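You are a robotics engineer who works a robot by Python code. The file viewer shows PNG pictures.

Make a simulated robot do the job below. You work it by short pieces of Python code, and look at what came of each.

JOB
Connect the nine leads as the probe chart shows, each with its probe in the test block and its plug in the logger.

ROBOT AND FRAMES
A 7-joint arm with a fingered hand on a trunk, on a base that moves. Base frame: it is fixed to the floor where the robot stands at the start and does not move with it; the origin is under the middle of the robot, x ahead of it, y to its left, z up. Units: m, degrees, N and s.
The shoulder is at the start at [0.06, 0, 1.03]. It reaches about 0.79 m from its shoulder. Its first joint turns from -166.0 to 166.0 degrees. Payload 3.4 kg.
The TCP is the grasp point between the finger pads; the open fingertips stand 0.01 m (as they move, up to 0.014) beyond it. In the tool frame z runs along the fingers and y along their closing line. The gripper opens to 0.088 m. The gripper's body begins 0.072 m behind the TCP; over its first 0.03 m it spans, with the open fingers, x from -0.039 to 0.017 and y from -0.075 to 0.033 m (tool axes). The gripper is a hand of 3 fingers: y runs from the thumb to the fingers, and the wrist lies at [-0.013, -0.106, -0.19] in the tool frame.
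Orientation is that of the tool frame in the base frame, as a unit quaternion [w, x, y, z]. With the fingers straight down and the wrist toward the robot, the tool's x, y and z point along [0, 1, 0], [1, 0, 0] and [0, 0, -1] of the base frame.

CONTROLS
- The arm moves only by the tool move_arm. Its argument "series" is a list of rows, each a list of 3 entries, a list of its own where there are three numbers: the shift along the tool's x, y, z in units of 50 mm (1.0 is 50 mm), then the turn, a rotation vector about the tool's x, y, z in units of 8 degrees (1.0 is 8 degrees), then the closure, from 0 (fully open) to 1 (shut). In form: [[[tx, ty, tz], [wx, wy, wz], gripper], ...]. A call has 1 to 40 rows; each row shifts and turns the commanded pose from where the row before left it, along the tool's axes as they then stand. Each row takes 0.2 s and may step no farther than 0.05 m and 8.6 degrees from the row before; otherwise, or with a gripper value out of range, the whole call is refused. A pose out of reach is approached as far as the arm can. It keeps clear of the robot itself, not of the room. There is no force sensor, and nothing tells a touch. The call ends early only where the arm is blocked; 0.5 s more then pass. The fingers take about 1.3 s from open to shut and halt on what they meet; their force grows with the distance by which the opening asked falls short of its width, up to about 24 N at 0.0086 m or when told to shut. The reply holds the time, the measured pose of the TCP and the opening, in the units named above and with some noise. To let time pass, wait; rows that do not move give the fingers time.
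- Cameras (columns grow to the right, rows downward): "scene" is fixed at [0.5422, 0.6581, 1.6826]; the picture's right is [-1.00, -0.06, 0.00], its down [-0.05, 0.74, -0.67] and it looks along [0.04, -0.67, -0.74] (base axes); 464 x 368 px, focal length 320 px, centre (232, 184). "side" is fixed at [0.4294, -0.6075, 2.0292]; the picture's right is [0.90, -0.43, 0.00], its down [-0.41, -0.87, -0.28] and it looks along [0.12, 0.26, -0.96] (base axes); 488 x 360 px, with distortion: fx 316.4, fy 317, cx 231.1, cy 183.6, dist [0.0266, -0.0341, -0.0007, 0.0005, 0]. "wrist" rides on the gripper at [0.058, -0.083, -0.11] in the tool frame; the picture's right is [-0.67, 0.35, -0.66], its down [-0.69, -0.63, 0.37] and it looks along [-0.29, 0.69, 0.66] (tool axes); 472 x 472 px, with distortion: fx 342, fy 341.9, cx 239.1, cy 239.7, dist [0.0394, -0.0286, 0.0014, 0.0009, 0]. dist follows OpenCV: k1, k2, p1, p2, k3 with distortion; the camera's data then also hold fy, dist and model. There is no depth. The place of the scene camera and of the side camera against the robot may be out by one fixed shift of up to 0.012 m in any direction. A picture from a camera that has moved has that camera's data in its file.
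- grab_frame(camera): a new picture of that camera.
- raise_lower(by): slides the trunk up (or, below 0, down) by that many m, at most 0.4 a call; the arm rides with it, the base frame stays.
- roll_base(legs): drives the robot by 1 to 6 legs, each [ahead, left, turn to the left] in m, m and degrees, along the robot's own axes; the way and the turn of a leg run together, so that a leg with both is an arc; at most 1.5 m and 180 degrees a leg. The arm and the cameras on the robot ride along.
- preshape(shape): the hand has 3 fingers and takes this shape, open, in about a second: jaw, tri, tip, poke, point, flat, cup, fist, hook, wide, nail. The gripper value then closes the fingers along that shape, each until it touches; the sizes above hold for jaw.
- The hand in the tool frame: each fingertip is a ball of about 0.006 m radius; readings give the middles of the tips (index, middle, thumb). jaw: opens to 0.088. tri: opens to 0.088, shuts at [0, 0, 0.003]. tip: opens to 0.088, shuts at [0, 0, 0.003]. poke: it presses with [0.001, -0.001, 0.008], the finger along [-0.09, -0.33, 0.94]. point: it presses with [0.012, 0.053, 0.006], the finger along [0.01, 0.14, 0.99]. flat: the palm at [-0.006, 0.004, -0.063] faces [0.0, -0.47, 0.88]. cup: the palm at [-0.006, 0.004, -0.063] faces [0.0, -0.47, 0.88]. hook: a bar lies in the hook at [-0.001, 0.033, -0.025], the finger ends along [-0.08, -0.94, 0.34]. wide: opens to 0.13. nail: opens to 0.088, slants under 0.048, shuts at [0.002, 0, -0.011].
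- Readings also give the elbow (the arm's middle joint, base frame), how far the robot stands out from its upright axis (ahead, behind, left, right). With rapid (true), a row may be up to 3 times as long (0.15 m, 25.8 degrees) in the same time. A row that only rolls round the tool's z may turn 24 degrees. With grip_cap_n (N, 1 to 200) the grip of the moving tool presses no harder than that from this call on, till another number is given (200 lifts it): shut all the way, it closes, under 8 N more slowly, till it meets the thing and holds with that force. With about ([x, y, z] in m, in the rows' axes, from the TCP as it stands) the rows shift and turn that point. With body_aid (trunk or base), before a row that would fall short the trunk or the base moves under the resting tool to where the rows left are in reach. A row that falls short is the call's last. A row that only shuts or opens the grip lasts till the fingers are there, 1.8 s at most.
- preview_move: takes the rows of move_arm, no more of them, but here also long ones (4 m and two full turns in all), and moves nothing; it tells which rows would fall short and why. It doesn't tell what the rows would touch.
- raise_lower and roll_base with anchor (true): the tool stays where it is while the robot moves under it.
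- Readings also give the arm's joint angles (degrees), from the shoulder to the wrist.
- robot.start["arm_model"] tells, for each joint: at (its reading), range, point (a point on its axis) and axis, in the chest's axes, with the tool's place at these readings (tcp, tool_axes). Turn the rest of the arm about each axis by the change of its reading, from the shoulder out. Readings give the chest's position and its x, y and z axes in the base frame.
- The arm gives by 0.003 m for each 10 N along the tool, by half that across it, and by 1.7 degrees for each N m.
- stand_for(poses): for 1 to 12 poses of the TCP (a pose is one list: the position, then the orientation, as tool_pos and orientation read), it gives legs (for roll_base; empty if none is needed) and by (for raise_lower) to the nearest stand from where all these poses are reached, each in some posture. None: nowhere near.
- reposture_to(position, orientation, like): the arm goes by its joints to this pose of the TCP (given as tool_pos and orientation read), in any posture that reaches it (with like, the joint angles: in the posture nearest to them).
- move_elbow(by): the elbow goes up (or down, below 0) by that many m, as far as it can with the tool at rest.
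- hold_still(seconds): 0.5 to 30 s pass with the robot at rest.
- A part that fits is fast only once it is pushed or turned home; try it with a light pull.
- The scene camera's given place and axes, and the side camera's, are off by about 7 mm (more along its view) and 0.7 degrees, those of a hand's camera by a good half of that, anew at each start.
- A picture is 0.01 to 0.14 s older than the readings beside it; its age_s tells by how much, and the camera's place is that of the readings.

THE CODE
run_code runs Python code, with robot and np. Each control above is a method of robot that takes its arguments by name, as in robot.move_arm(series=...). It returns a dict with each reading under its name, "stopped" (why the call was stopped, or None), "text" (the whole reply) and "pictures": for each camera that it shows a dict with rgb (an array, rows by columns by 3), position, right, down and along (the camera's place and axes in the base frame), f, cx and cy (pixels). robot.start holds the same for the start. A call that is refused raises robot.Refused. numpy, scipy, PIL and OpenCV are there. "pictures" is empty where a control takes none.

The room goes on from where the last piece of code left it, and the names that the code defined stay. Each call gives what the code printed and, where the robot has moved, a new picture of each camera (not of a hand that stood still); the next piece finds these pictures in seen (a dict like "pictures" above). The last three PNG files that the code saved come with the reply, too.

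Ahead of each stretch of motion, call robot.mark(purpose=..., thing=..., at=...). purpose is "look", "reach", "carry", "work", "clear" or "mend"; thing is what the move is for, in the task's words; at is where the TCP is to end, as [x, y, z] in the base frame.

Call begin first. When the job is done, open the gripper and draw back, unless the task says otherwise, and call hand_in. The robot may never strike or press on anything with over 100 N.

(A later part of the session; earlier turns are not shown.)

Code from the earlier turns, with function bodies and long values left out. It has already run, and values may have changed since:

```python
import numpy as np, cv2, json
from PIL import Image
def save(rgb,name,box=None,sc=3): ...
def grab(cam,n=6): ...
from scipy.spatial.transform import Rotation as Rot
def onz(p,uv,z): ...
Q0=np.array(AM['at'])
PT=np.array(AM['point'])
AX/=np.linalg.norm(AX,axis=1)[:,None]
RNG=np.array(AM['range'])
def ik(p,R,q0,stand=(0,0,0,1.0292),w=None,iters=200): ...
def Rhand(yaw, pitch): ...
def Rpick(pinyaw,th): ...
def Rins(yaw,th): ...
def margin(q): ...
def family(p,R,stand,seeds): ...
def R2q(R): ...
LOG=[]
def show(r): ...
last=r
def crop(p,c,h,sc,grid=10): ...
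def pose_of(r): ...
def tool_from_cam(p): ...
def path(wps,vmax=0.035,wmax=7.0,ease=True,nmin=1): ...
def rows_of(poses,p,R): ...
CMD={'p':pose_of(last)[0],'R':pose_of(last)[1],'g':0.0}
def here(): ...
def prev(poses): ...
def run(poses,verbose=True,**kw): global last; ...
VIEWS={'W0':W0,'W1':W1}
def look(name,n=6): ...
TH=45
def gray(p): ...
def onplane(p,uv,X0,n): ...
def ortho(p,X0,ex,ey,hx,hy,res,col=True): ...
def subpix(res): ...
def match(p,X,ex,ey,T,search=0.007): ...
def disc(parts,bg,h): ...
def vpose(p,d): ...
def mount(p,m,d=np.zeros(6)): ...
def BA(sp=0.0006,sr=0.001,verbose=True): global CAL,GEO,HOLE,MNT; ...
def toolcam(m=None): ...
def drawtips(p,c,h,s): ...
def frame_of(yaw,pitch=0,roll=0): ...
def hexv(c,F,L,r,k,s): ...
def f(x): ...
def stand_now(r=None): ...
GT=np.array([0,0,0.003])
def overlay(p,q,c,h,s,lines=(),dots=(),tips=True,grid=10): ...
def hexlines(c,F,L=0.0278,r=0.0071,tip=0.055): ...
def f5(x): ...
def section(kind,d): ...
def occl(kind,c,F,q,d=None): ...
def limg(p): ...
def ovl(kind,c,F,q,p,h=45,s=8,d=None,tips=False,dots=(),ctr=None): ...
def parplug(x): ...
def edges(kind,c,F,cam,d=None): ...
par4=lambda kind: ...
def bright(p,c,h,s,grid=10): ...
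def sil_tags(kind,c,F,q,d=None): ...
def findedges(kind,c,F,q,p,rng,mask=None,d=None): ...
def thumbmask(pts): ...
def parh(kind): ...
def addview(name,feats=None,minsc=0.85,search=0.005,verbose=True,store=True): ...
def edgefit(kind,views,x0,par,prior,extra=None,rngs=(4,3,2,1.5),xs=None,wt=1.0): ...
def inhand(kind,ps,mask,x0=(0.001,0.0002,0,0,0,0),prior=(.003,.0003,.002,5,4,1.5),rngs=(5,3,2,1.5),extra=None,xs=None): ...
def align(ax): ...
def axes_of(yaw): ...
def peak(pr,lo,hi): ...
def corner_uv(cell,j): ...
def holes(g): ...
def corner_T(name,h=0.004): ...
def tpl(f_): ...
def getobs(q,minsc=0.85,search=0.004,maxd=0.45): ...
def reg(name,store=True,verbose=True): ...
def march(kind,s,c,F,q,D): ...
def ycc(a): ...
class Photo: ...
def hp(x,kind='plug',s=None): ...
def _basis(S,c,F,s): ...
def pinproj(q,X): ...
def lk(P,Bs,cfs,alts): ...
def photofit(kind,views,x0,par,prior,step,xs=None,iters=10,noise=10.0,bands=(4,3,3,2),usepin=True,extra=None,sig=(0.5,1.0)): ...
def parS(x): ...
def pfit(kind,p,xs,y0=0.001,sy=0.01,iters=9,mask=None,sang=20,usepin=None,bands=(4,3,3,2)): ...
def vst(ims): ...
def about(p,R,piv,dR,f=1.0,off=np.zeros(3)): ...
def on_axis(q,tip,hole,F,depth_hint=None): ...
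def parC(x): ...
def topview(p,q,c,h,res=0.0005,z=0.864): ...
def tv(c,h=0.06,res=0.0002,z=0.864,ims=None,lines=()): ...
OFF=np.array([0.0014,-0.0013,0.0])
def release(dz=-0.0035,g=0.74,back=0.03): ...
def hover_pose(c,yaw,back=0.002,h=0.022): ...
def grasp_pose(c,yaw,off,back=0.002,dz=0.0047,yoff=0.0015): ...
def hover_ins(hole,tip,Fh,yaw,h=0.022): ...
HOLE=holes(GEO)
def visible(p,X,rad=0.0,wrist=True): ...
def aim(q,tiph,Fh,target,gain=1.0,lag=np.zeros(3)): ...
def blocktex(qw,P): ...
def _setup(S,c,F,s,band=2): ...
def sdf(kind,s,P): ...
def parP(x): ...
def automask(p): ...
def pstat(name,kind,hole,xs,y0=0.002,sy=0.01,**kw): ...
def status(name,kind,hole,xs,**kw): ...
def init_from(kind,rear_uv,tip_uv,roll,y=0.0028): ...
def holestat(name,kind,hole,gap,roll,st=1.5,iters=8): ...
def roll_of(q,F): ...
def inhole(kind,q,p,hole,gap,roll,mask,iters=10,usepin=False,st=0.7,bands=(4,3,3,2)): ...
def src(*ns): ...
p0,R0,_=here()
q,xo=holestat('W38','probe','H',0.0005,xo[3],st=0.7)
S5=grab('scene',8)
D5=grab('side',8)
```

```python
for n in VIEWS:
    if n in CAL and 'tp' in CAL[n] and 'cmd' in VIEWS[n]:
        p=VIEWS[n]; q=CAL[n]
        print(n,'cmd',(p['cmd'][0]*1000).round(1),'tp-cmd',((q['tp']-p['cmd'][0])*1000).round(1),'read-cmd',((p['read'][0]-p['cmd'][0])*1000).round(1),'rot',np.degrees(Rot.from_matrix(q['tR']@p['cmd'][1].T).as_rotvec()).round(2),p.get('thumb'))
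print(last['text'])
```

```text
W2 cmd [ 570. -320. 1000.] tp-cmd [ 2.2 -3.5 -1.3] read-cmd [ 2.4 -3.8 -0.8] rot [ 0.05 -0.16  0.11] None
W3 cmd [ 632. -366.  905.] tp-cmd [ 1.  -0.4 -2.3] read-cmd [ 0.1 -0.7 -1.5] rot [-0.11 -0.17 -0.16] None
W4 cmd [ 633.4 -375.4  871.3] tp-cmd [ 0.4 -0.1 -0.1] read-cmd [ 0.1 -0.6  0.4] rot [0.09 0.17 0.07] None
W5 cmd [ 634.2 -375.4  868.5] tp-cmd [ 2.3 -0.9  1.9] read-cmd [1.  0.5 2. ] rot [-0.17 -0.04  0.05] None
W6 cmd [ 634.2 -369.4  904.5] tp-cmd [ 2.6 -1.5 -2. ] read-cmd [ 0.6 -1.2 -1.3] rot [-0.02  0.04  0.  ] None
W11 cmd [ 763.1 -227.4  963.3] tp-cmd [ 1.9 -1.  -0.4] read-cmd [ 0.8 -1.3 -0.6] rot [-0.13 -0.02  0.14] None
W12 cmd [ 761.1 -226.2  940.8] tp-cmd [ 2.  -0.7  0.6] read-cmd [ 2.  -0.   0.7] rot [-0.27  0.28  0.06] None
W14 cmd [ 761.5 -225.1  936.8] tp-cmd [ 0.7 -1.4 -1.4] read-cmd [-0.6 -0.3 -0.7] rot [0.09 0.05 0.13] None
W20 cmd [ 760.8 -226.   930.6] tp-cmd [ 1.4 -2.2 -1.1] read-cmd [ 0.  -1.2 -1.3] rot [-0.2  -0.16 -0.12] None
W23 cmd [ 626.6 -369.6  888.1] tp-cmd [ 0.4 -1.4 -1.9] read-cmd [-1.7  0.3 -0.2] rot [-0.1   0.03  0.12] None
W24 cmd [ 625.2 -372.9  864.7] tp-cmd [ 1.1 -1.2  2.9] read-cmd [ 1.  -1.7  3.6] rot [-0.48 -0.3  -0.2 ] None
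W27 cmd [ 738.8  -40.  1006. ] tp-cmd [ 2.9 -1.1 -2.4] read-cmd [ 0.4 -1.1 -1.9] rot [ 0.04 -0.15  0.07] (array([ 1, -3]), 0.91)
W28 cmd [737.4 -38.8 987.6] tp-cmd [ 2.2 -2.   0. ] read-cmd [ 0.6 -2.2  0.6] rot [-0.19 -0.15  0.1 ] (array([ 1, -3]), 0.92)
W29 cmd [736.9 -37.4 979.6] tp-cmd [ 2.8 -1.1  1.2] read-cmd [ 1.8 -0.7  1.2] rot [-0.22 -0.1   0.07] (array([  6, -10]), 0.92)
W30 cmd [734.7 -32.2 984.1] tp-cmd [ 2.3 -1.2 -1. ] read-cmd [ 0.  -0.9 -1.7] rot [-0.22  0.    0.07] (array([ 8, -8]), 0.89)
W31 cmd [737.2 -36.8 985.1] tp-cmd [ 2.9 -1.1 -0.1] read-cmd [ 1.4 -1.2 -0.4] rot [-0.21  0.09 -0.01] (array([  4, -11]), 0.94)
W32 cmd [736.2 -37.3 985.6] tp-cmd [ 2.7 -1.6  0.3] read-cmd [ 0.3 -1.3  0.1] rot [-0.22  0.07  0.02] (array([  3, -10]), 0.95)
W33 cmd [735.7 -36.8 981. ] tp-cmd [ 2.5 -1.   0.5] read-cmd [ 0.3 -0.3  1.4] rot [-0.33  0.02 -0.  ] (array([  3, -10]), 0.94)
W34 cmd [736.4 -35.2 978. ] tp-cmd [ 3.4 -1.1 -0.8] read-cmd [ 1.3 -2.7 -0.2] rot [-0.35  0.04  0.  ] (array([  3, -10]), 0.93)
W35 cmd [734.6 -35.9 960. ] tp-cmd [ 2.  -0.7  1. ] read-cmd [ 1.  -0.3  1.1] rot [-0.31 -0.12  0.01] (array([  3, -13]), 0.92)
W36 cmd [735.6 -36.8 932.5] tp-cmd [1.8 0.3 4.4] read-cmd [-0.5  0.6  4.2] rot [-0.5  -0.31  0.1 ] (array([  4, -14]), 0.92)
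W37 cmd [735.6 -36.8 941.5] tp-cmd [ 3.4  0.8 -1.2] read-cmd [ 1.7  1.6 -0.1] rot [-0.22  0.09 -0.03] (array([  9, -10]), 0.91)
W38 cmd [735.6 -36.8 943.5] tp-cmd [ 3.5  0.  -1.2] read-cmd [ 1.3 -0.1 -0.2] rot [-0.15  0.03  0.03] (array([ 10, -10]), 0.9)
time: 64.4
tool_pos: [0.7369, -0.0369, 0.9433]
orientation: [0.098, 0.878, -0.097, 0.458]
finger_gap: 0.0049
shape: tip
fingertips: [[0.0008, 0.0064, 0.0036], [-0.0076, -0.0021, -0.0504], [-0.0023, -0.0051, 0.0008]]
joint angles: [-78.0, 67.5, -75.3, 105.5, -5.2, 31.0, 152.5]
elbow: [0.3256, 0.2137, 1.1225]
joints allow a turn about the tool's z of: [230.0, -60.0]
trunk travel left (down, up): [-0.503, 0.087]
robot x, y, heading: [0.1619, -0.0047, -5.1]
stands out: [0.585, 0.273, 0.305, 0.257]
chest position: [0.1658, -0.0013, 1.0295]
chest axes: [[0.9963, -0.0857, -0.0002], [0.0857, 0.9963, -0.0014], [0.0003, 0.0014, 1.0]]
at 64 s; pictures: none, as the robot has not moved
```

```python
for i,(p,R,r) in enumerate(LOG):
    pr,Rr=pose_of(r)
    print(i,r['time'],(p*1000).round(1),((pr-p)*1000).round(1),np.degrees(Rot.from_matrix(Rr@R.T).as_rotvec()).round(2),r['finger_gap'])
print(list(VIEWS))
ns=[n for n in ['W17','W18','W19','W20','W21'] if n in VIEWS]
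for n in ns: print(n,(VIEWS[n]['cmd'][0]*1000).round(1),((VIEWS[n]['read'][0]-VIEWS[n]['cmd'][0])*1000).round(1))
Image.fromarray(vst([np.hstack([bright(VIEWS[n],(222,300),50,4) for n in ns[-4:]]),np.hstack([bright(VIEWS[n],(222,300),50,4) for n in ['W35','W36','W37','W38']])])).save('a.png')
```

```text
0 5.3 [ 570. -320. 1000.] [ 2.4 -3.8 -0.8] [ 0.11 -0.06  0.04] 0.0343
1 7.2 [ 632. -366.  905.] [ 0.1 -0.7 -1.5] [-0.25 -0.09 -0.24] 0.0175
2 8.5 [ 633.4 -375.4  871.3] [ 0.1 -0.6  0.4] [0.04 0.18 0.01] 0.0174
3 10.1 [ 634.2 -375.4  868.5] [1.  0.5 2. ] [-0.13 -0.03 -0.07] 0.004
4 11.3 [ 634.2 -369.4  904.5] [ 0.6 -1.2 -1.3] [0.11 0.1  0.03] 0.0
5 13.4 [ 594.5 -561.8  893.1] [-0.3 -3.8  0.7] [-0.07  0.16 -0.27] 0.0232
6 14.8 [ 595.9 -565.9  865.3] [ 0.3 -0.6  2.3] [-0.45 -0.27  0.08] 0.0241
7 15.7 [ 595.9 -565.9  865.3] [ 3.3 -1.9  4.2] [-0.46 -0.57  0.21] 0.0039
8 17.0 [ 595.9 -555.9  910.3] [-0.  -1.4 -0.4] [0.   0.16 0.08] 0.0064
9 21.9 [ 763.1 -227.4  963.3] [ 0.8 -1.3 -0.6] [-0.03  0.07  0.33] 0.007
10 23.1 [ 761.1 -226.2  940.8] [ 2.  -0.   0.7] [-0.44  0.27  0.16] 0.0069
11 24.3 [ 761.5 -226.1  931.8] [-0.5  0.4  2.3] [-0.03 -0.17  0.3 ] 0.0066
12 25.4 [ 761.5 -225.1  936.8] [-0.6 -0.3 -0.7] [-0.02 -0.01  0.18] 0.0066
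13 27.2 [ 760.6 -225.8  932. ] [-0.8 -0.9  0.7] [-0.02 -0.01  0.18] 0.0061
14 28.1 [ 760.3 -226.2  928.5] [-0.9 -0.4  1.1] [ 0.12 -0.14  0.24] 0.0053
15 29.7 [ 760.  -226.7  923.5] [ 0.  -1.1  4.7] [-0.11 -0.29  0.25] 0.005
16 31.0 [ 757.8 -225.   921.1] [ 0.1 -1.4  3.6] [-0.15 -0.3   0.03] 0.005
17 32.2 [ 757.8 -225.   912.1] [-1.8 -1.2  6.4] [-0.36 -0.6   0.05] 0.0053
18 34.6 [ 760.8 -226.   930.6] [ 0.  -1.2 -1.3] [-0.15 -0.04 -0.09] 0.0213
19 36.2 [ 759.7 -223.3  921.7] [-0.3 -2.6  1.9] [-0.23 -0.42 -0.02] 0.0129
20 37.0 [ 759.7 -223.3  929.7] [ 0.3 -2.4 -3.6] [-0.08 -0.14 -0.19] 0.012
21 38.7 [ 759.7 -223.3  926.2] [ 1.1 -1.4 -0.2] [-0.08 -0.14 -0.19] 0.0232
22 42.9 [ 626.6 -369.6  888.1] [-1.7  0.3 -0.2] [-0.13  0.15  0.15] 0.0238
23 44.0 [ 625.2 -372.9  864.7] [ 1.  -1.7  3.6] [-0.48 -0.19 -0.2 ] 0.0239
24 45.0 [ 625.2 -372.9  865.9] [ 1.5 -1.5  2.6] [-0.37 -0.09 -0.15] 0.0152
25 46.2 [ 625.2 -364.9  903.9] [ 0.9 -2.4 -0.1] [-0.03  0.08 -0.14] 0.0137
26 51.8 [ 738.8  -40.  1006. ] [ 0.4 -1.1 -1.9] [ 0.02 -0.13  0.18] 0.0114
27 53.2 [737.4 -38.8 987.6] [ 0.6 -2.2  0.6] [-0.14 -0.13  0.05] 0.0115
28 54.4 [736.9 -37.4 979.6] [ 1.8 -0.7  1.2] [-0.14 -0.13  0.05] 0.0089
29 55.5 [734.7 -32.2 984.1] [ 0.  -0.9 -1.7] [-0.14 -0.13  0.05] 0.006
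30 56.4 [737.2 -36.8 985.1] [ 1.4 -1.2 -0.4] [-0.19  0.07  0.03] 0.0065
31 57.5 [736.2 -37.3 985.6] [ 0.3 -1.3  0.1] [-0.14  0.06  0.18] 0.0061
32 59.0 [735.7 -36.8 981. ] [ 0.3 -0.3  1.4] [-0.34  0.05  0.04] 0.0061
33 60.0 [736.4 -35.2 978. ] [ 1.3 -2.7 -0.2] [-0.34  0.05  0.04] 0.0061
34 61.3 [734.6 -35.9 960. ] [ 1.  -0.3  1.1] [-0.21 -0.12 -0.01] 0.0073
35 62.8 [735.6 -36.8 932.5] [-0.5  0.6  4.2] [-0.55 -0.33  0.1 ] 0.0051
36 63.7 [735.6 -36.8 941.5] [ 1.7  1.6 -0.1] [-0.13  0.13  0.14] 0.0048
37 64.4 [735.6 -36.8 943.5] [ 1.3 -0.1 -0.2] [-0.03  0.12  0.19] 0.0049
['W0', 'W1', 'W2', 'W3', 'W4', 'W5', 'W6', 'W7', 'W8', 'W9', 'W10', 'W11', 'W12', 'W13', 'W14', 'W15', 'W16', 'W17', 'W18', 'W19', 'W20', 'W21', 'W22', 'W23', 'W24', 'W25', 'W26', 'W27', 'W28', 'W29', 'W30', 'W31', 'W32', 'W33', 'W34', 'W35', 'W36', 'W37', 'W38']
W17 [ 760.  -226.7  923.5] [ 0.  -1.1  4.7]
W18 [ 757.8 -225.   921.1] [ 0.1 -1.4  3.6]
W19 [ 757.8 -225.   912.1] [-1.8 -1.2  6.4]
W20 [ 760.8 -226.   930.6] [ 0.  -1.2 -1.3]
W21 [ 759.7 -223.3  921.7] [-0.3 -2.6  1.9]
at 64 s; pictures: a.png
```

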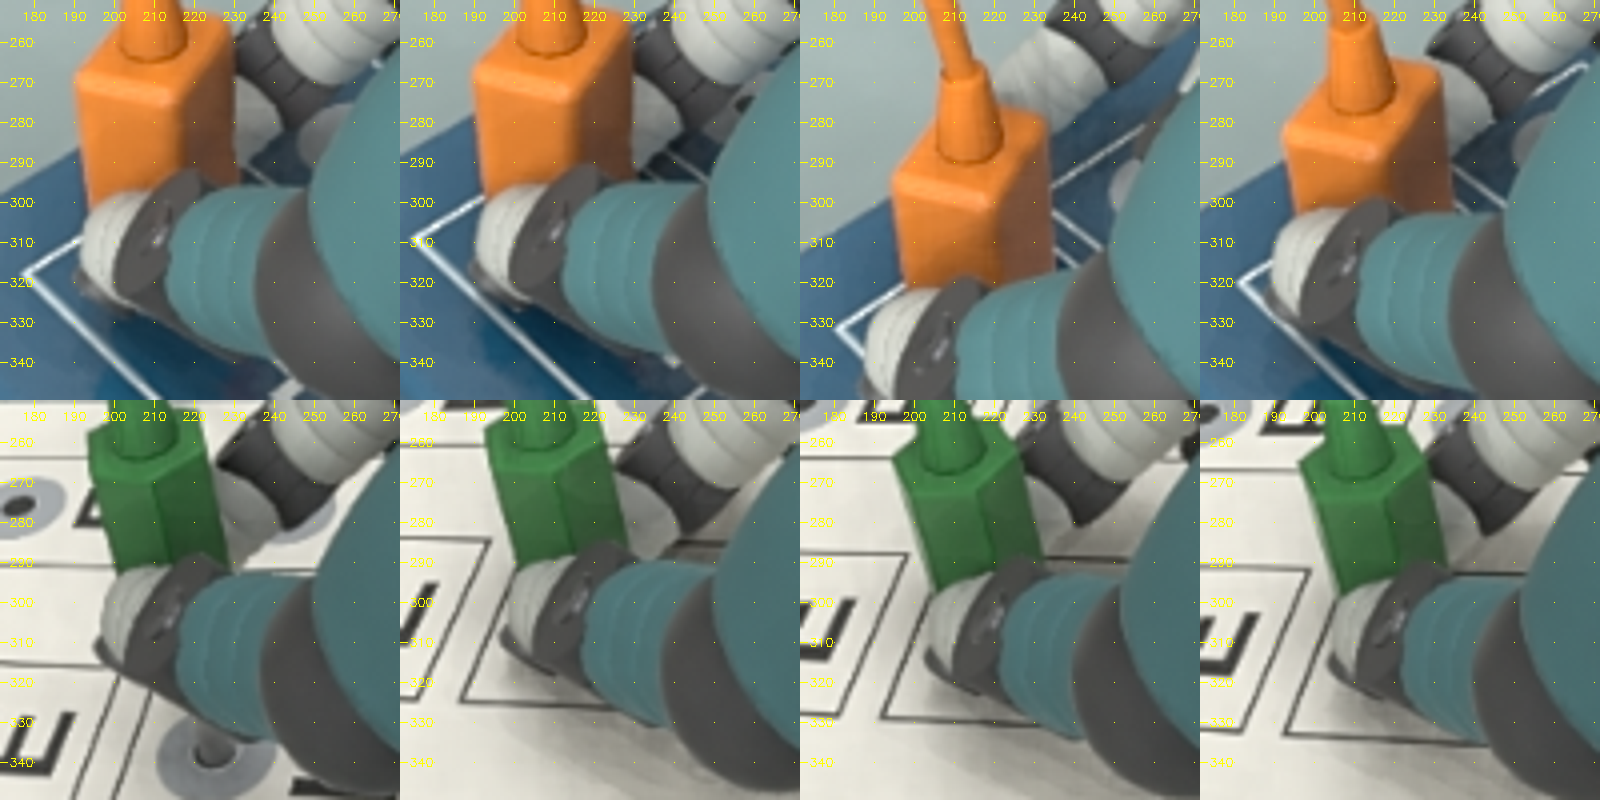

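```python
R1=Rins(-18,TH)
Gw=HOLE['H']+[0,0,0.019]-R1[:,1]*0.0026
p1=Gw-R1@GT-np.array([0.003,-0.0007,-0.0008])
p0,R0,_=here()
ps=[(p0,R0,0.74)]+path([(p0,R0,0.74),(p1,R1,0.74)],vmax=0.01,wmax=5)
print(p0,p1,len(ps)); prev(ps)
robot.mark(purpose='mend',thing='green probe in well H',at=list(p1))
run(ps)
q,xo=holestat('W39','probe','H',0.0005,xo[3],st=0.7)
```

```text
[ 0.7356 -0.0368  0.9435] [ 0.7368 -0.0375  0.9502] 5
every row is in reach
fingertips at the last pose, as now bent (base frame): [[0.738, -0.047, 0.948], [0.7, -0.025, 0.98], [0.739, -0.034, 0.948]]
[5 rows] t=66.8 stop=None pos=[ 0.7376 -0.0396  0.949 ] err_mm=[ 0.8 -2.1 -1.2] err_deg=[-0.02  0.13  0.05] gap=0.0231 J=[-70.6, 56.0, -70.7, 98.2, -4.1, 41.6, 141.3] cz=1.0295
W39 cam in tool [ 0.0593 -0.0843 -0.1101] rot diff [-0.05  0.12  0.11]
 tp-cmd [ 3.2 -0.8 -0.7]
  try 2.6 1.29  try 2.6 1.3
 in hole: lateral [0. 0.] gap mm 2.6 +- 0.3 roll,tilt [-214.2    0.1   -0.1] rms 1.29 centre in F0 [2.6 2.5 0.3]
 thumb (array([-6, 13]), 0.88)
at 67 s; pictures: scene, wrist, side, a.png
```

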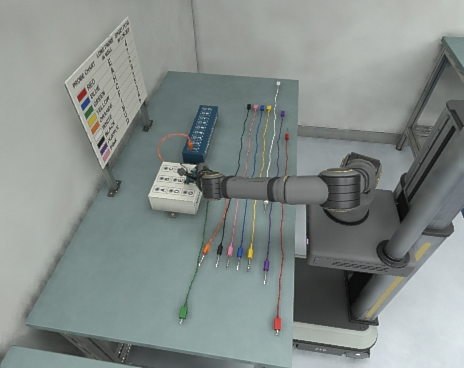

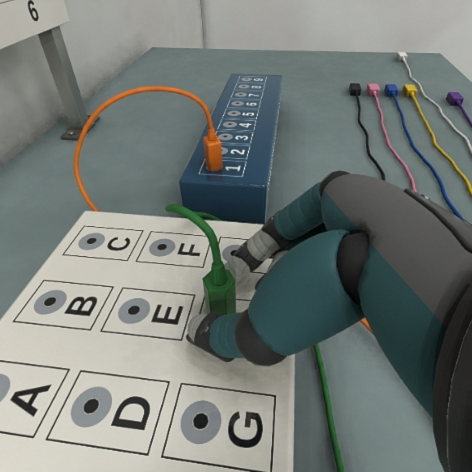

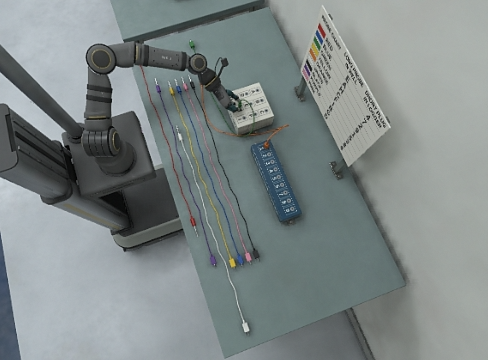

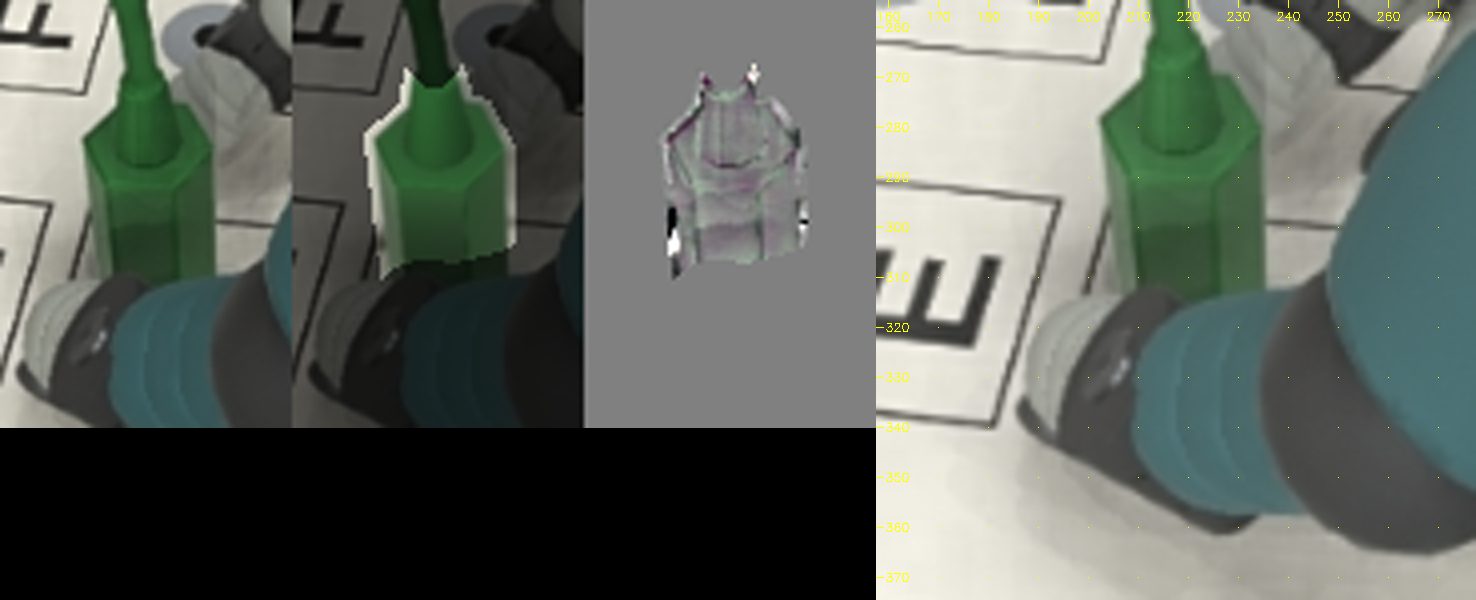

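```python
p0,R0,_=here()
run([(p0,R0,0.8),(p0,R0,1.0)],grip_cap_n=16)
run([(p0+[0,0,0.010],R0,1.0),(p0+[0,0,0.024],R0,1.0)])
q,xo=holestat('W40','probe','H',0.024,xo[3],st=2)
```

```text
[2 rows] t=68.3 stop=None pos=[ 0.7377 -0.0397  0.9491] err_mm=[ 0.9 -2.2 -1.1] err_deg=[-0.02  0.13  0.05] gap=0.0119 J=[-70.6, 56.0, -70.7, 98.1, -4.1, 41.6, 141.2] cz=1.0296
[2 rows] t=69.3 stop=None pos=[ 0.737  -0.0376  0.9771] err_mm=[ 0.2 -0.1  2.9] err_deg=[ 0.03 -0.14 -0.16] gap=0.0115 J=[-71.8, 53.0, -73.0, 97.2, -5.1, 44.2, 139.1] cz=1.0296
W40 cam in tool [ 0.0593 -0.0824 -0.1098] rot diff [-0.11  0.   -0.14]
 tp-cmd [ 2.5 -0.7  3.1]
  try 33.4 1.94  try 32.0 1.54
 in hole: lateral [-0.1  0.1] gap mm 32.0 +- 0.5 roll,tilt [-216.8   -3.1   -1.4] rms 1.54 centre in F0 [1.  0.4 1.5]
 thumb (array([ 2, -1]), 0.9)
at 69 s; pictures: scene, wrist, side, a.png
```

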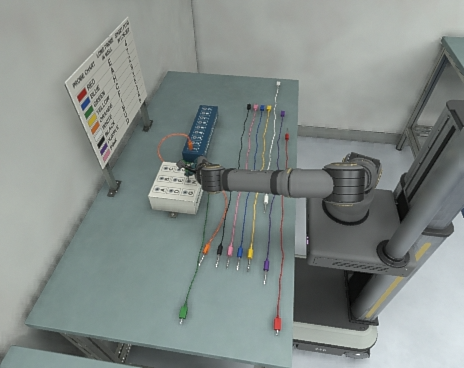

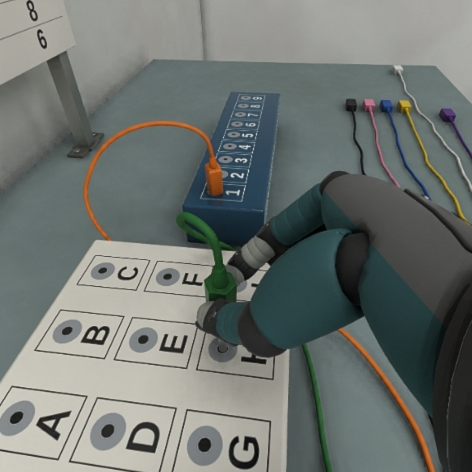

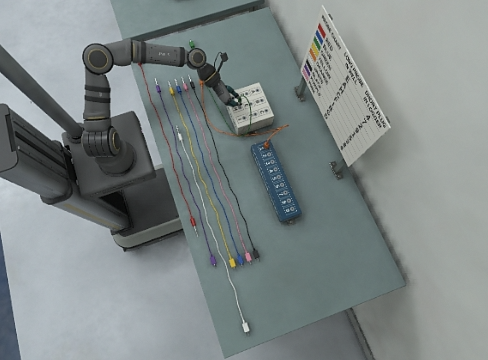

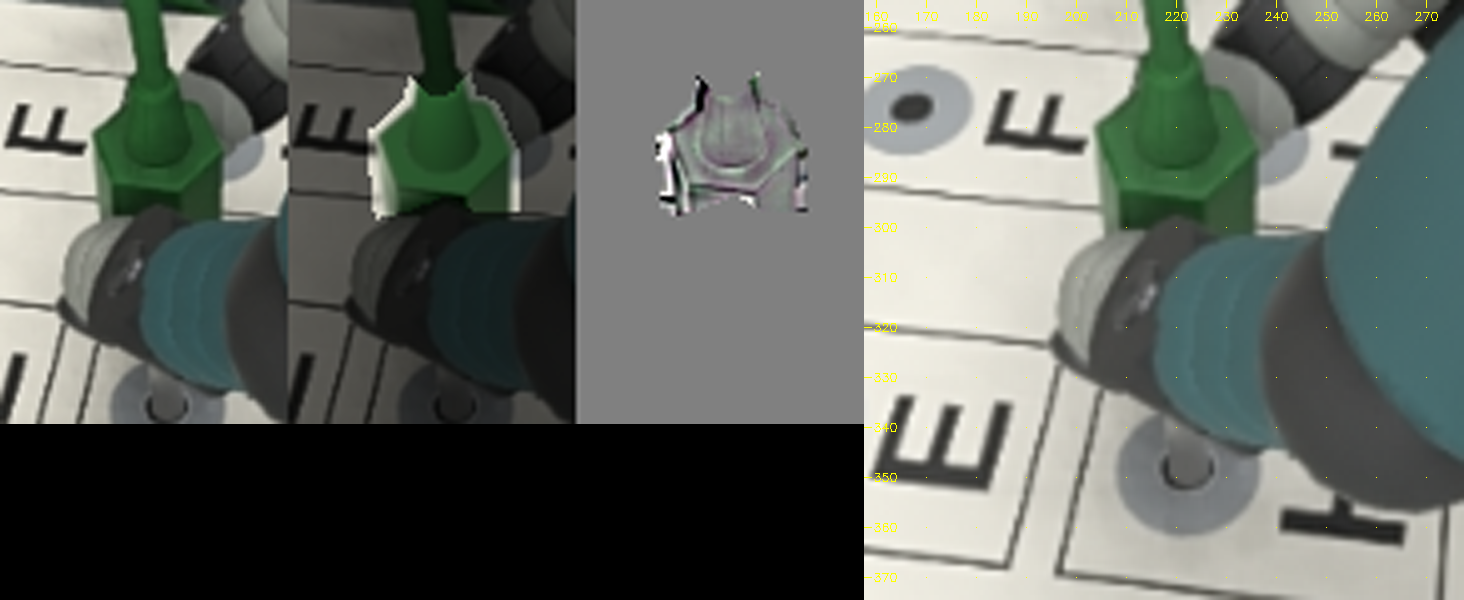

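```python
p0,R0,_=here()
robot.mark(purpose='work',thing='green probe in well H',at=[p0[0],p0[1],0.939])
run([(np.r_[p0[:2],0.968],R0,1.0),(np.r_[p0[:2],0.957],R0,1.0)])
run([(np.r_[p0[:2],0.949],R0,1.0),(np.r_[p0[:2],0.943],R0,1.0),(np.r_[p0[:2],0.939],R0,1.0)],grip_cap_n=22)
q,xo=holestat('W41','probe','H',0.0,xo[3],st=0.7)
```

```text
[2 rows] t=70.4 stop=None pos=[ 0.7361 -0.04    0.9602] err_mm=[-0.7 -2.5  3.2] err_deg=[-0.1  -0.01 -0.11] gap=0.0123 J=[-71.3, 54.8, -71.9, 98.1, -4.4, 42.4, 140.3] cz=1.0298
[3 rows] t=71.2 stop=None pos=[ 0.7369 -0.0396  0.9448] err_mm=[ 0.1 -2.1  5.8] err_deg=[-0.18 -0.21  0.01] gap=0.0104 J=[-70.7, 56.8, -70.6, 98.5, -3.6, 40.9, 141.6] cz=1.0299
W41 cam in tool [ 0.0583 -0.0836 -0.1096] rot diff [0.07 0.05 0.01]
 tp-cmd [ 2.3 -1.3  6.7]
  try 0.5 1.32  try 0.5 1.32
 in hole: lateral [-0.3 -0. ] gap mm 0.5 +- 0.3 roll,tilt [-225.1    0.1   -0.3] rms 1.32 centre in F0 [ 0.8  1.9 -0.2]
 thumb (array([ 0, -7]), 0.91)
at 71 s; pictures: scene, wrist, side, a.png
```

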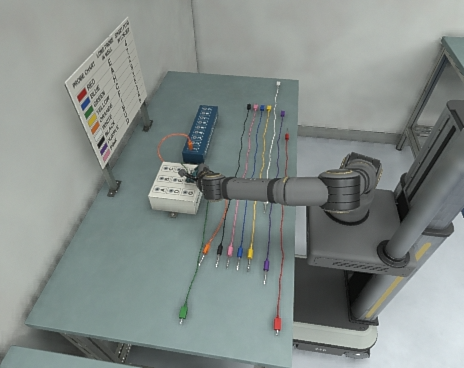

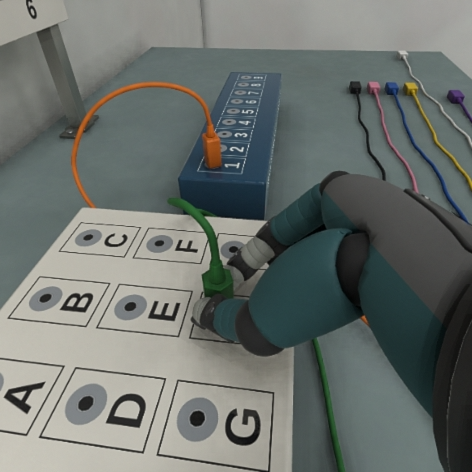

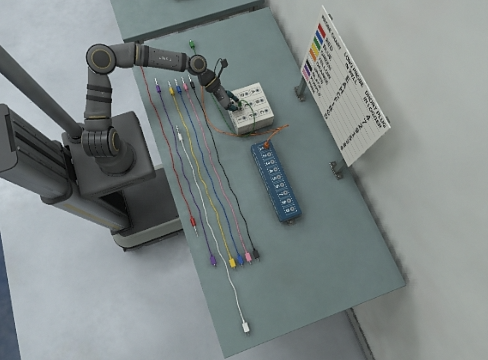

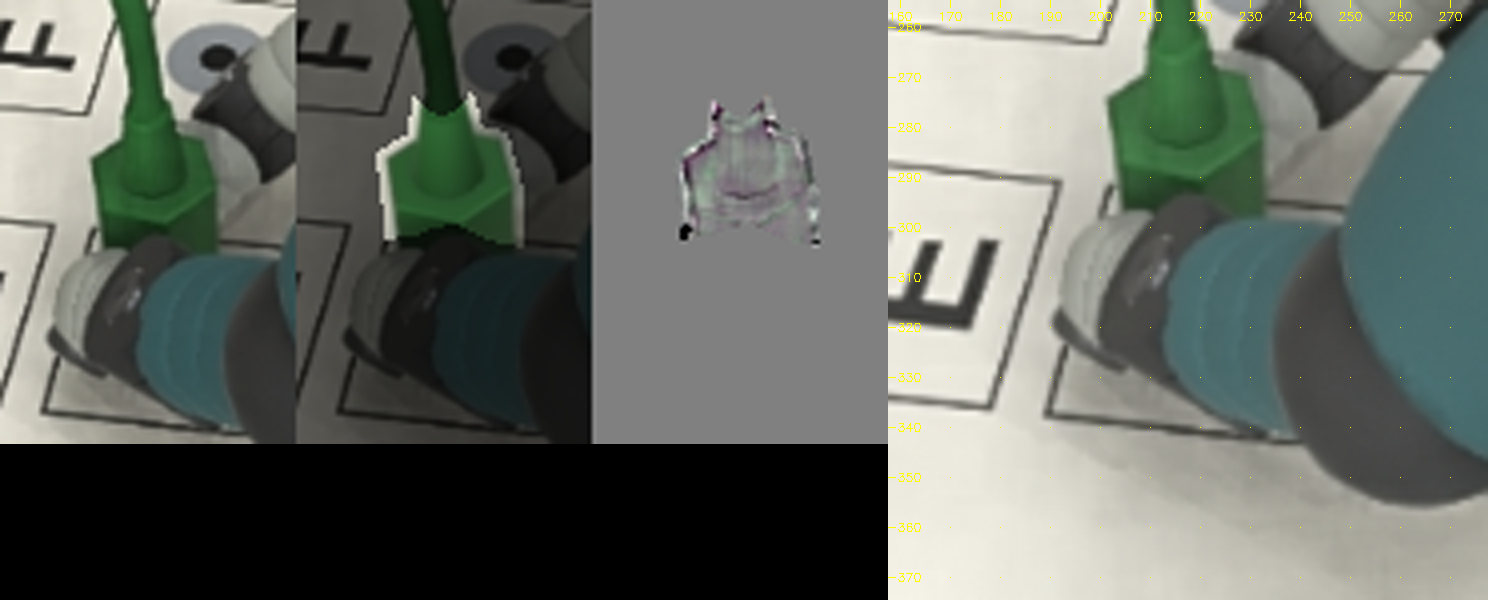

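```python
p0,R0,_=here()
run([(np.r_[p0[:2],0.9445],R0,1.0),(np.r_[p0[:2],0.9495],R0,1.0)])
q,xo=holestat('W42','probe','H',0.0005,xo[3],st=0.7)
```

```text
[2 rows] t=72.2 stop=None pos=[ 0.738  -0.04    0.9485] err_mm=[ 1.2 -2.5 -1. ] err_deg=[ 0.09  0.22 -0.17] gap=0.0096 J=[-70.7, 56.1, -70.9, 98.2, -3.7, 41.6, 140.9] cz=1.0287
W42 cam in tool [ 0.0578 -0.0846 -0.1098] rot diff [ 0.12 -0.02  0.01]
 tp-cmd [ 3.3 -1.2 -0.5]
  try 0.6 1.26  try 0.7 1.27
 in hole: lateral [-0.1 -0. ] gap mm 0.6 +- 0.4 roll,tilt [-220.2    0.4   -0.5] rms 1.26 centre in F0 [4.  2.4 0.6]
 thumb (array([ 4, -5]), 0.9)
at 72 s; pictures: scene, wrist, side, a.png
```

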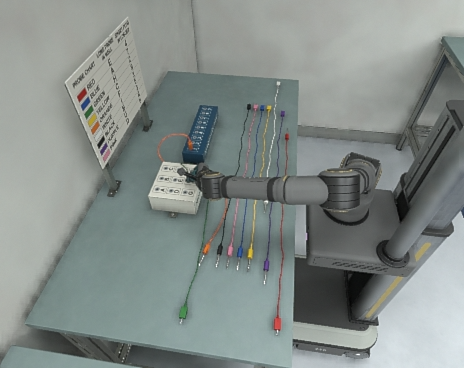

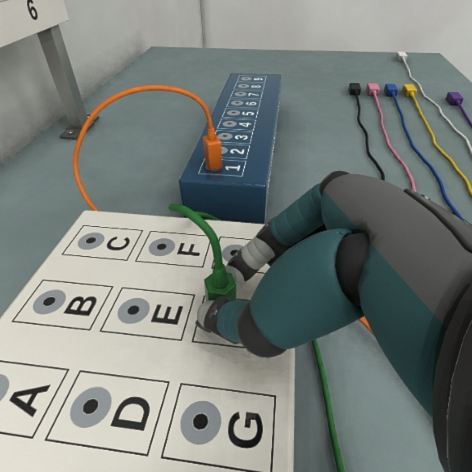

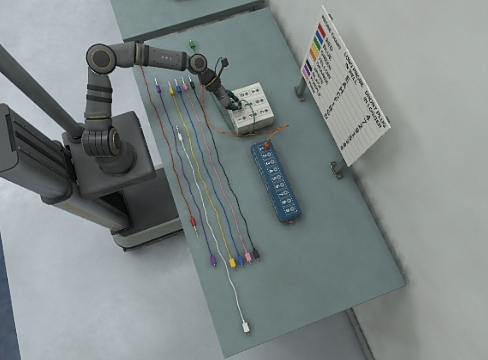

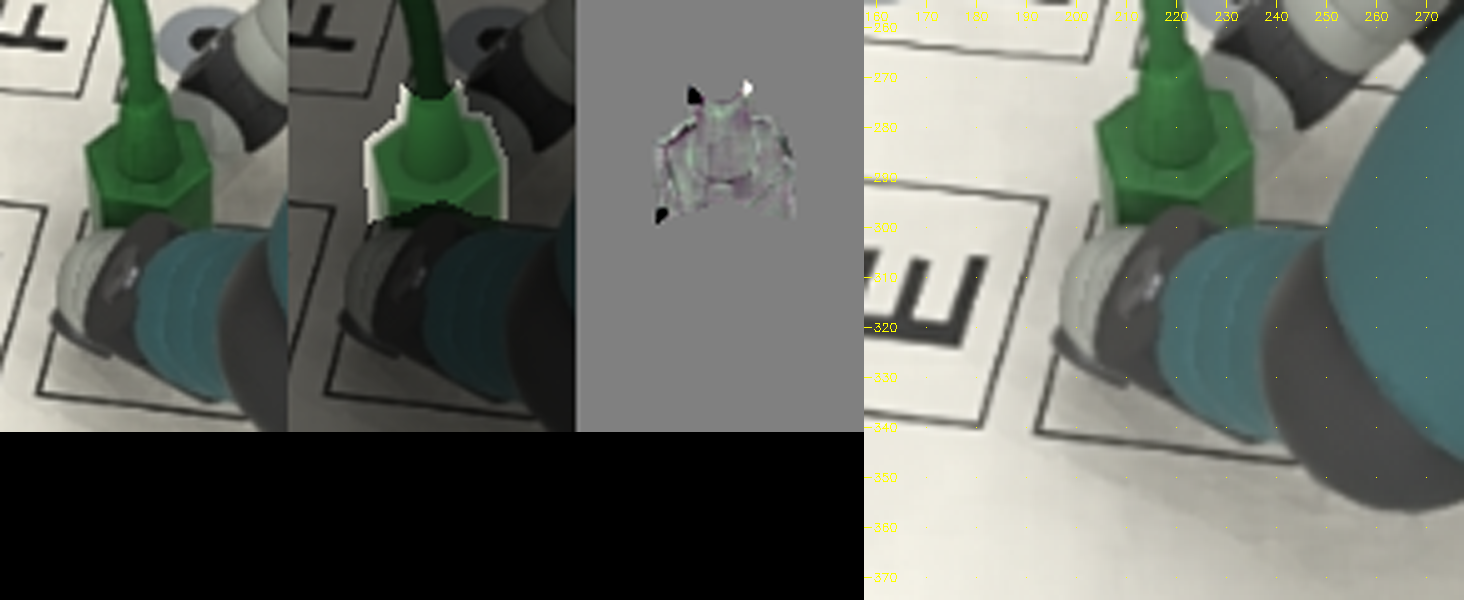

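```python
p0,R0,_=here()
run([(np.r_[p0[:2],0.952],R0,1.0)])
q,xo=holestat('W43','probe','H',0.0005,xo[3],st=0.7)
```

```text
[1 rows] t=73.0 stop=None pos=[ 0.7386 -0.0383  0.9519] err_mm=[ 1.8 -0.8 -0.1] err_deg=[ 0.07  0.12 -0.16] gap=0.0095 J=[-70.7, 55.9, -71.1, 98.1, -3.7, 41.8, 140.7] cz=1.0288
W43 cam in tool [ 0.0576 -0.0822 -0.1094] rot diff [ 0.02 -0.09  0.03]
 tp-cmd [ 3.6 -1.2 -0.4]
  try 3.2 1.26  try 3.3 1.26
 in hole: lateral [-0.1  0. ] gap mm 3.2 +- 0.4 roll,tilt [-218.8    0.3   -0.2] rms 1.26 centre in F0 [4.  2.4 0.9]
 thumb (array([ 4, -4]), 0.92)
at 73 s; pictures: scene, wrist, side, a.png
```

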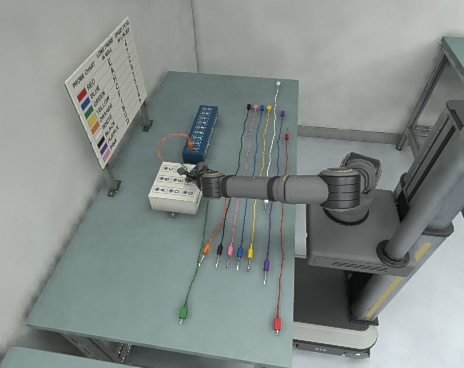

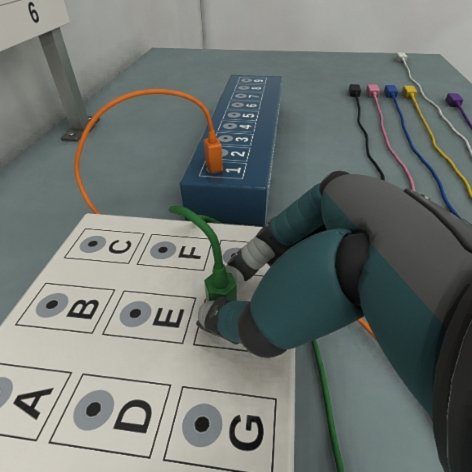

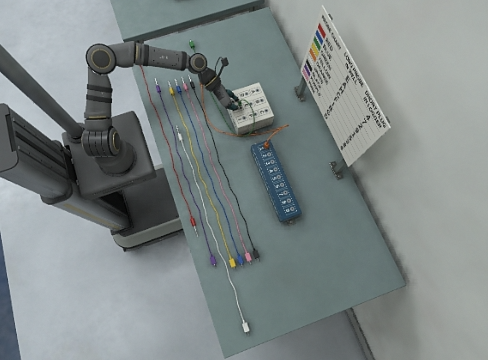

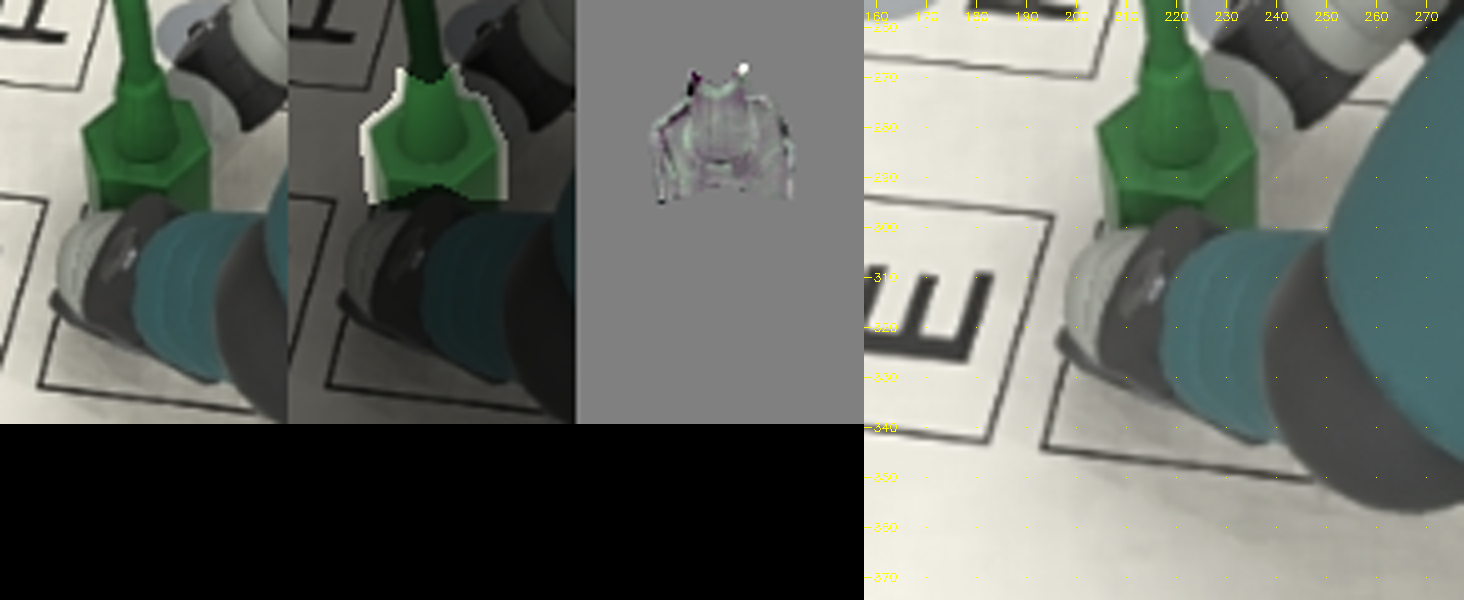

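```python
print(RNG.T); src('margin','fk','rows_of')
def sim(poses,q0,stand,verbose=False):
    q=np.array(q0,float); worst=0; mm=999; out=[]
    for p,R,g in poses:
        q,e,el=ik(p,R,q,stand,iters=60); worst=max(worst,e); mm=min(mm,margin(q)); out.append((q.copy(),e,el))
        if verbose: print(p.round(3),q.round(0),round(e*1000,1),el.round(2))
    return q,worst,mm,out
J=np.array(last['joint angles'])
for sy in (0.12,0.16,0.2,0.25):
    st=(0.1658+0.089*sy,-0.0013+sy,-4.9,1.029)
    ph,Rh=hover_pose(np.array([0.70,0.358]),85); pg,Rg=grasp_pose(np.array([0.70,0.358]),85,OFF)
    a=(np.array([0.70+0.089*sy,-0.03+sy,1.02]),Rins(-25,55),0.74)
    ps=path([a,(ph+[0,-0.03,0.04],Rh,.74),(ph,Rh,.74),(pg,Rg,.74)])
    q0,_,_=ik(a[0],a[1],J,st)
    q,w,m,_=sim(ps,q0,st); print(sy,'pick',q.round(0),round(w*1000,1),round(m,1))
    Ri=Rins(22,45)
    ps=path([(pg,Rg,1),(pg+[0,0,.05],Rg,1),(np.array([0.66,0.05,1.04]),Rhand(-40,90),1),(HOLE['2']+[0,0,0.06],Ri,1),(HOLE['2']+[0,0,0.015],Ri,1)])
    q,w,m,o=sim(ps,q,st); print('   ins',q.round(0),round(w*1000,1),round(m,1),o[-1][2].round(2))
```

```text
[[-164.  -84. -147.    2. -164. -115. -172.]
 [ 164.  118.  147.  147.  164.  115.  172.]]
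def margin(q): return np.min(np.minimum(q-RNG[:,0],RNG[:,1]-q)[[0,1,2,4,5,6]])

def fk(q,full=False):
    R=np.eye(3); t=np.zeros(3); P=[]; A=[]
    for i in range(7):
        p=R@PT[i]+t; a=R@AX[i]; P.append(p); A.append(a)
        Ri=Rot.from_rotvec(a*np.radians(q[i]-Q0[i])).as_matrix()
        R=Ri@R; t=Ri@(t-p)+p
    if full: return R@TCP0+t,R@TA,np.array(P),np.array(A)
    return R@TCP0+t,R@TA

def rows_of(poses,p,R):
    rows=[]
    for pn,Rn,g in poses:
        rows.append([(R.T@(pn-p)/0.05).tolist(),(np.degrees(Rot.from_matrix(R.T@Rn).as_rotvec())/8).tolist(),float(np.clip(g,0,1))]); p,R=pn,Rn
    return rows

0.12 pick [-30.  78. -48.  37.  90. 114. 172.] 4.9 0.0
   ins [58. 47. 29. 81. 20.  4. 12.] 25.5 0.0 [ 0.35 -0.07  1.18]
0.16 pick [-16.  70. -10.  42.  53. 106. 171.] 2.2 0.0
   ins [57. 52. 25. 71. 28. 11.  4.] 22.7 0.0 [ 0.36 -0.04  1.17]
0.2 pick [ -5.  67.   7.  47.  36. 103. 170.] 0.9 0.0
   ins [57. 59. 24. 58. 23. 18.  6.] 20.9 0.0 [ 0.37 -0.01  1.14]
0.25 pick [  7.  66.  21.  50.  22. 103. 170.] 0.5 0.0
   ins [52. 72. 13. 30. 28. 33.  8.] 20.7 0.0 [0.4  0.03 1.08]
at 73 s; pictures: none, as the robot has not moved
```

```python
print(PT.round(3),AX.round(2),Q0)
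rng=np.random.default_rng(0); SEEDS=[rng.uniform(RNG[:,0],RNG[:,1])*0.8 for _ in range(60)]
def stand_at(y,cz=1.029): return (0.1658+0.089*y,-0.0013+y,-4.9,cz)
for sy in (-0.1,0,0.1,0.2):
    f=family(HOLE['2']+[0,0,0.02],Rins(22,45),stand_at(sy),SEEDS); print('sock2',sy,[(round(m),q.round(0).tolist(),el.round(2).tolist()) for m,q,el in f[:2]])
ph,Rh=hover_pose(np.array([0.70,0.358]),85)
for sy in (0.15,0.2,0.25,0.3):
    f=family(ph,Rh,stand_at(sy),SEEDS); print('pick',sy,[(round(m),q.round(0).tolist(),el.round(2).tolist()) for m,q,el in f[:2]])
print([ (i,r['joint angles']) for i,(p,R,r) in enumerate(LOG) if i in (5,9,22,26)])
```

```text
[[ 0.061  0.    -0.153]
 [ 0.061  0.     0.   ]
 [ 0.023 -0.015  0.067]
 [-0.045 -0.076  0.228]
 [-0.01  -0.159  0.282]
 [ 0.102 -0.329  0.336]
 [ 0.145 -0.329  0.28 ]] [[-0.    0.   -1.  ]
 [-0.36  0.93  0.  ]
 [-0.49 -0.19  0.85]
 [ 0.64  0.58  0.49]
 [ 0.54 -0.81  0.25]
 [ 0.65  0.58  0.49]
 [ 0.6  -0.   -0.8 ]] [-20.95 -31.37 -71.66  83.89  -0.39  83.12 -54.28]
sock2 -0.1 [(28, [-50.0, 90.0, -94.0, 110.0, 130.0, 53.0, 6.0], [0.43, 0.05, 1.03]), (18, [-43.0, 50.0, -69.0, 110.0, -56.0, -25.0, 154.0], [0.4, -0.0, 1.19])]
sock2 0 [(29, [-31.0, 88.0, -93.0, 101.0, 135.0, 60.0, -4.0], [0.48, 0.08, 1.04]), (14, [150.0, -69.0, 100.0, 101.0, 126.0, 47.0, -17.0], [0.46, 0.07, 1.12])]
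sock2 0.1 [(28, [-11.0, 87.0, -91.0, 85.0, 136.0, 62.0, -8.0], [0.5, 0.09, 1.04]), (9, [-9.0, 73.0, -78.0, 85.0, -54.0, -53.0, 163.0], [0.49, 0.08, 1.1])]
sock2 0.2 [(29, [13.0, 87.0, -90.0, 58.0, 135.0, 60.0, -5.0], [0.48, 0.08, 1.04]), (8, [19.0, 68.0, -56.0, 58.0, -73.0, -46.0, 164.0], [0.46, 0.07, 1.11])]
pick 0.15 [(2, [-22.0, 68.0, -25.0, 42.0, 65.0, 111.0, 170.0], [0.49, 0.2, 1.1]), (1, [-26.0, 70.0, -35.0, 42.0, 74.0, 114.0, 169.0], [0.49, 0.21, 1.09])]
pick 0.2 [(11, [19.0, 89.0, 89.0, 49.0, 146.0, -104.0, 21.0], [0.5, 0.12, 1.03]), (4, [-9.0, 63.0, -4.0, 49.0, 45.0, 107.0, 168.0], [0.49, 0.21, 1.12])]
pick 0.25 [(8, [26.0, 88.0, 87.0, 52.0, 147.0, -107.0, 18.0], [0.49, 0.14, 1.04]), (6, [-0.0, 62.0, 5.0, 52.0, 35.0, 107.0, 166.0], [0.49, 0.23, 1.12])]
pick 0.3 [(5, [6.0, 62.0, 7.0, 51.0, 30.0, 110.0, 163.0], [0.49, 0.25, 1.12]), (5, [31.0, 86.0, 84.0, 51.0, 149.0, -110.0, 13.0], [0.48, 0.17, 1.04])]
[(5, [-97.0, -63.7, -125.6, 71.2, -91.2, 19.1, -12.1]), (9, [-127.8, -30.1, -141.9, 103.0, -112.7, 12.4, 157.9]), (22, [-99.0, -46.8, -120.4, 110.7, -128.8, 38.9, 47.4]), (26, [-60.9, 33.1, -53.2, 97.2, -35.9, 49.3, 153.1])]
at 73 s; pictures: none, as the robot has not moved
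```

```python
print(robot.start['stands out'],robot.start['tool_pos'],[ (r['stands out']) for p,R,r in LOG[:3]])
S5=grab('scene',10); D5=grab('side',10)
a=bright(S5,(320,300),68,6,20); 
print(onz(CAL['S'],[(370,350),(296,356),(378,322)],0.2))
Image.fromarray(np.hstack([a,bright(D5,(150,205),68,6,20)])).save('a.png')
save(robot.start['pictures']['scene']['rgb'],'b.png',sc=2.5); save(robot.start['pictures']['side']['rgb'],'c.png',sc=2.5)
for cz in (0.96,1.03,1.10):
  for sy in (0.15,0.2):
    f=family(ph,Rh,stand_at(sy,cz),SEEDS[:40]+[np.array([-9,63,-4,49,45,107,168.])]); print('pick',cz,sy,[(round(m),q.round(0).tolist()) for m,q,el in f[:2]])
```

```text
[0.27, 0.245, 0.24, 0.378] [0.2053, -0.316, 1.1743] [[0.475, 0.273, 0.252, 0.31], [0.534, 0.273, 0.252, 0.335], [0.543, 0.273, 0.252, 0.345]]
[[-0.0028  0.23    0.2   ]
 [ 0.3142  0.2714  0.2   ]
 [-0.0656  0.11    0.2   ]]
pick 0.96 0.15 []
pick 0.96 0.2 []
pick 1.03 0.15 [(2, [-22.0, 69.0, -25.0, 42.0, 65.0, 111.0, 170.0]), (1, [-26.0, 71.0, -36.0, 42.0, 74.0, 114.0, 169.0])]
pick 1.03 0.2 [(4, [-9.0, 63.0, -4.0, 49.0, 45.0, 107.0, 168.0]), (4, [-9.0, 63.0, -4.0, 49.0, 45.0, 107.0, 168.0])]
pick 1.1 0.15 [(12, [8.0, 102.0, 102.0, 39.0, 127.0, -103.0, 19.0]), (6, [-24.0, 79.0, -32.0, 39.0, 73.0, 109.0, 166.0])]
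pick 1.1 0.2 [(10, [17.0, 103.0, 102.0, 46.0, 127.0, -105.0, 19.0]), (9, [-15.0, 73.0, -19.0, 46.0, 57.0, 106.0, 161.0])]
at 73 s; pictures: a.png, b.png, c.png
```

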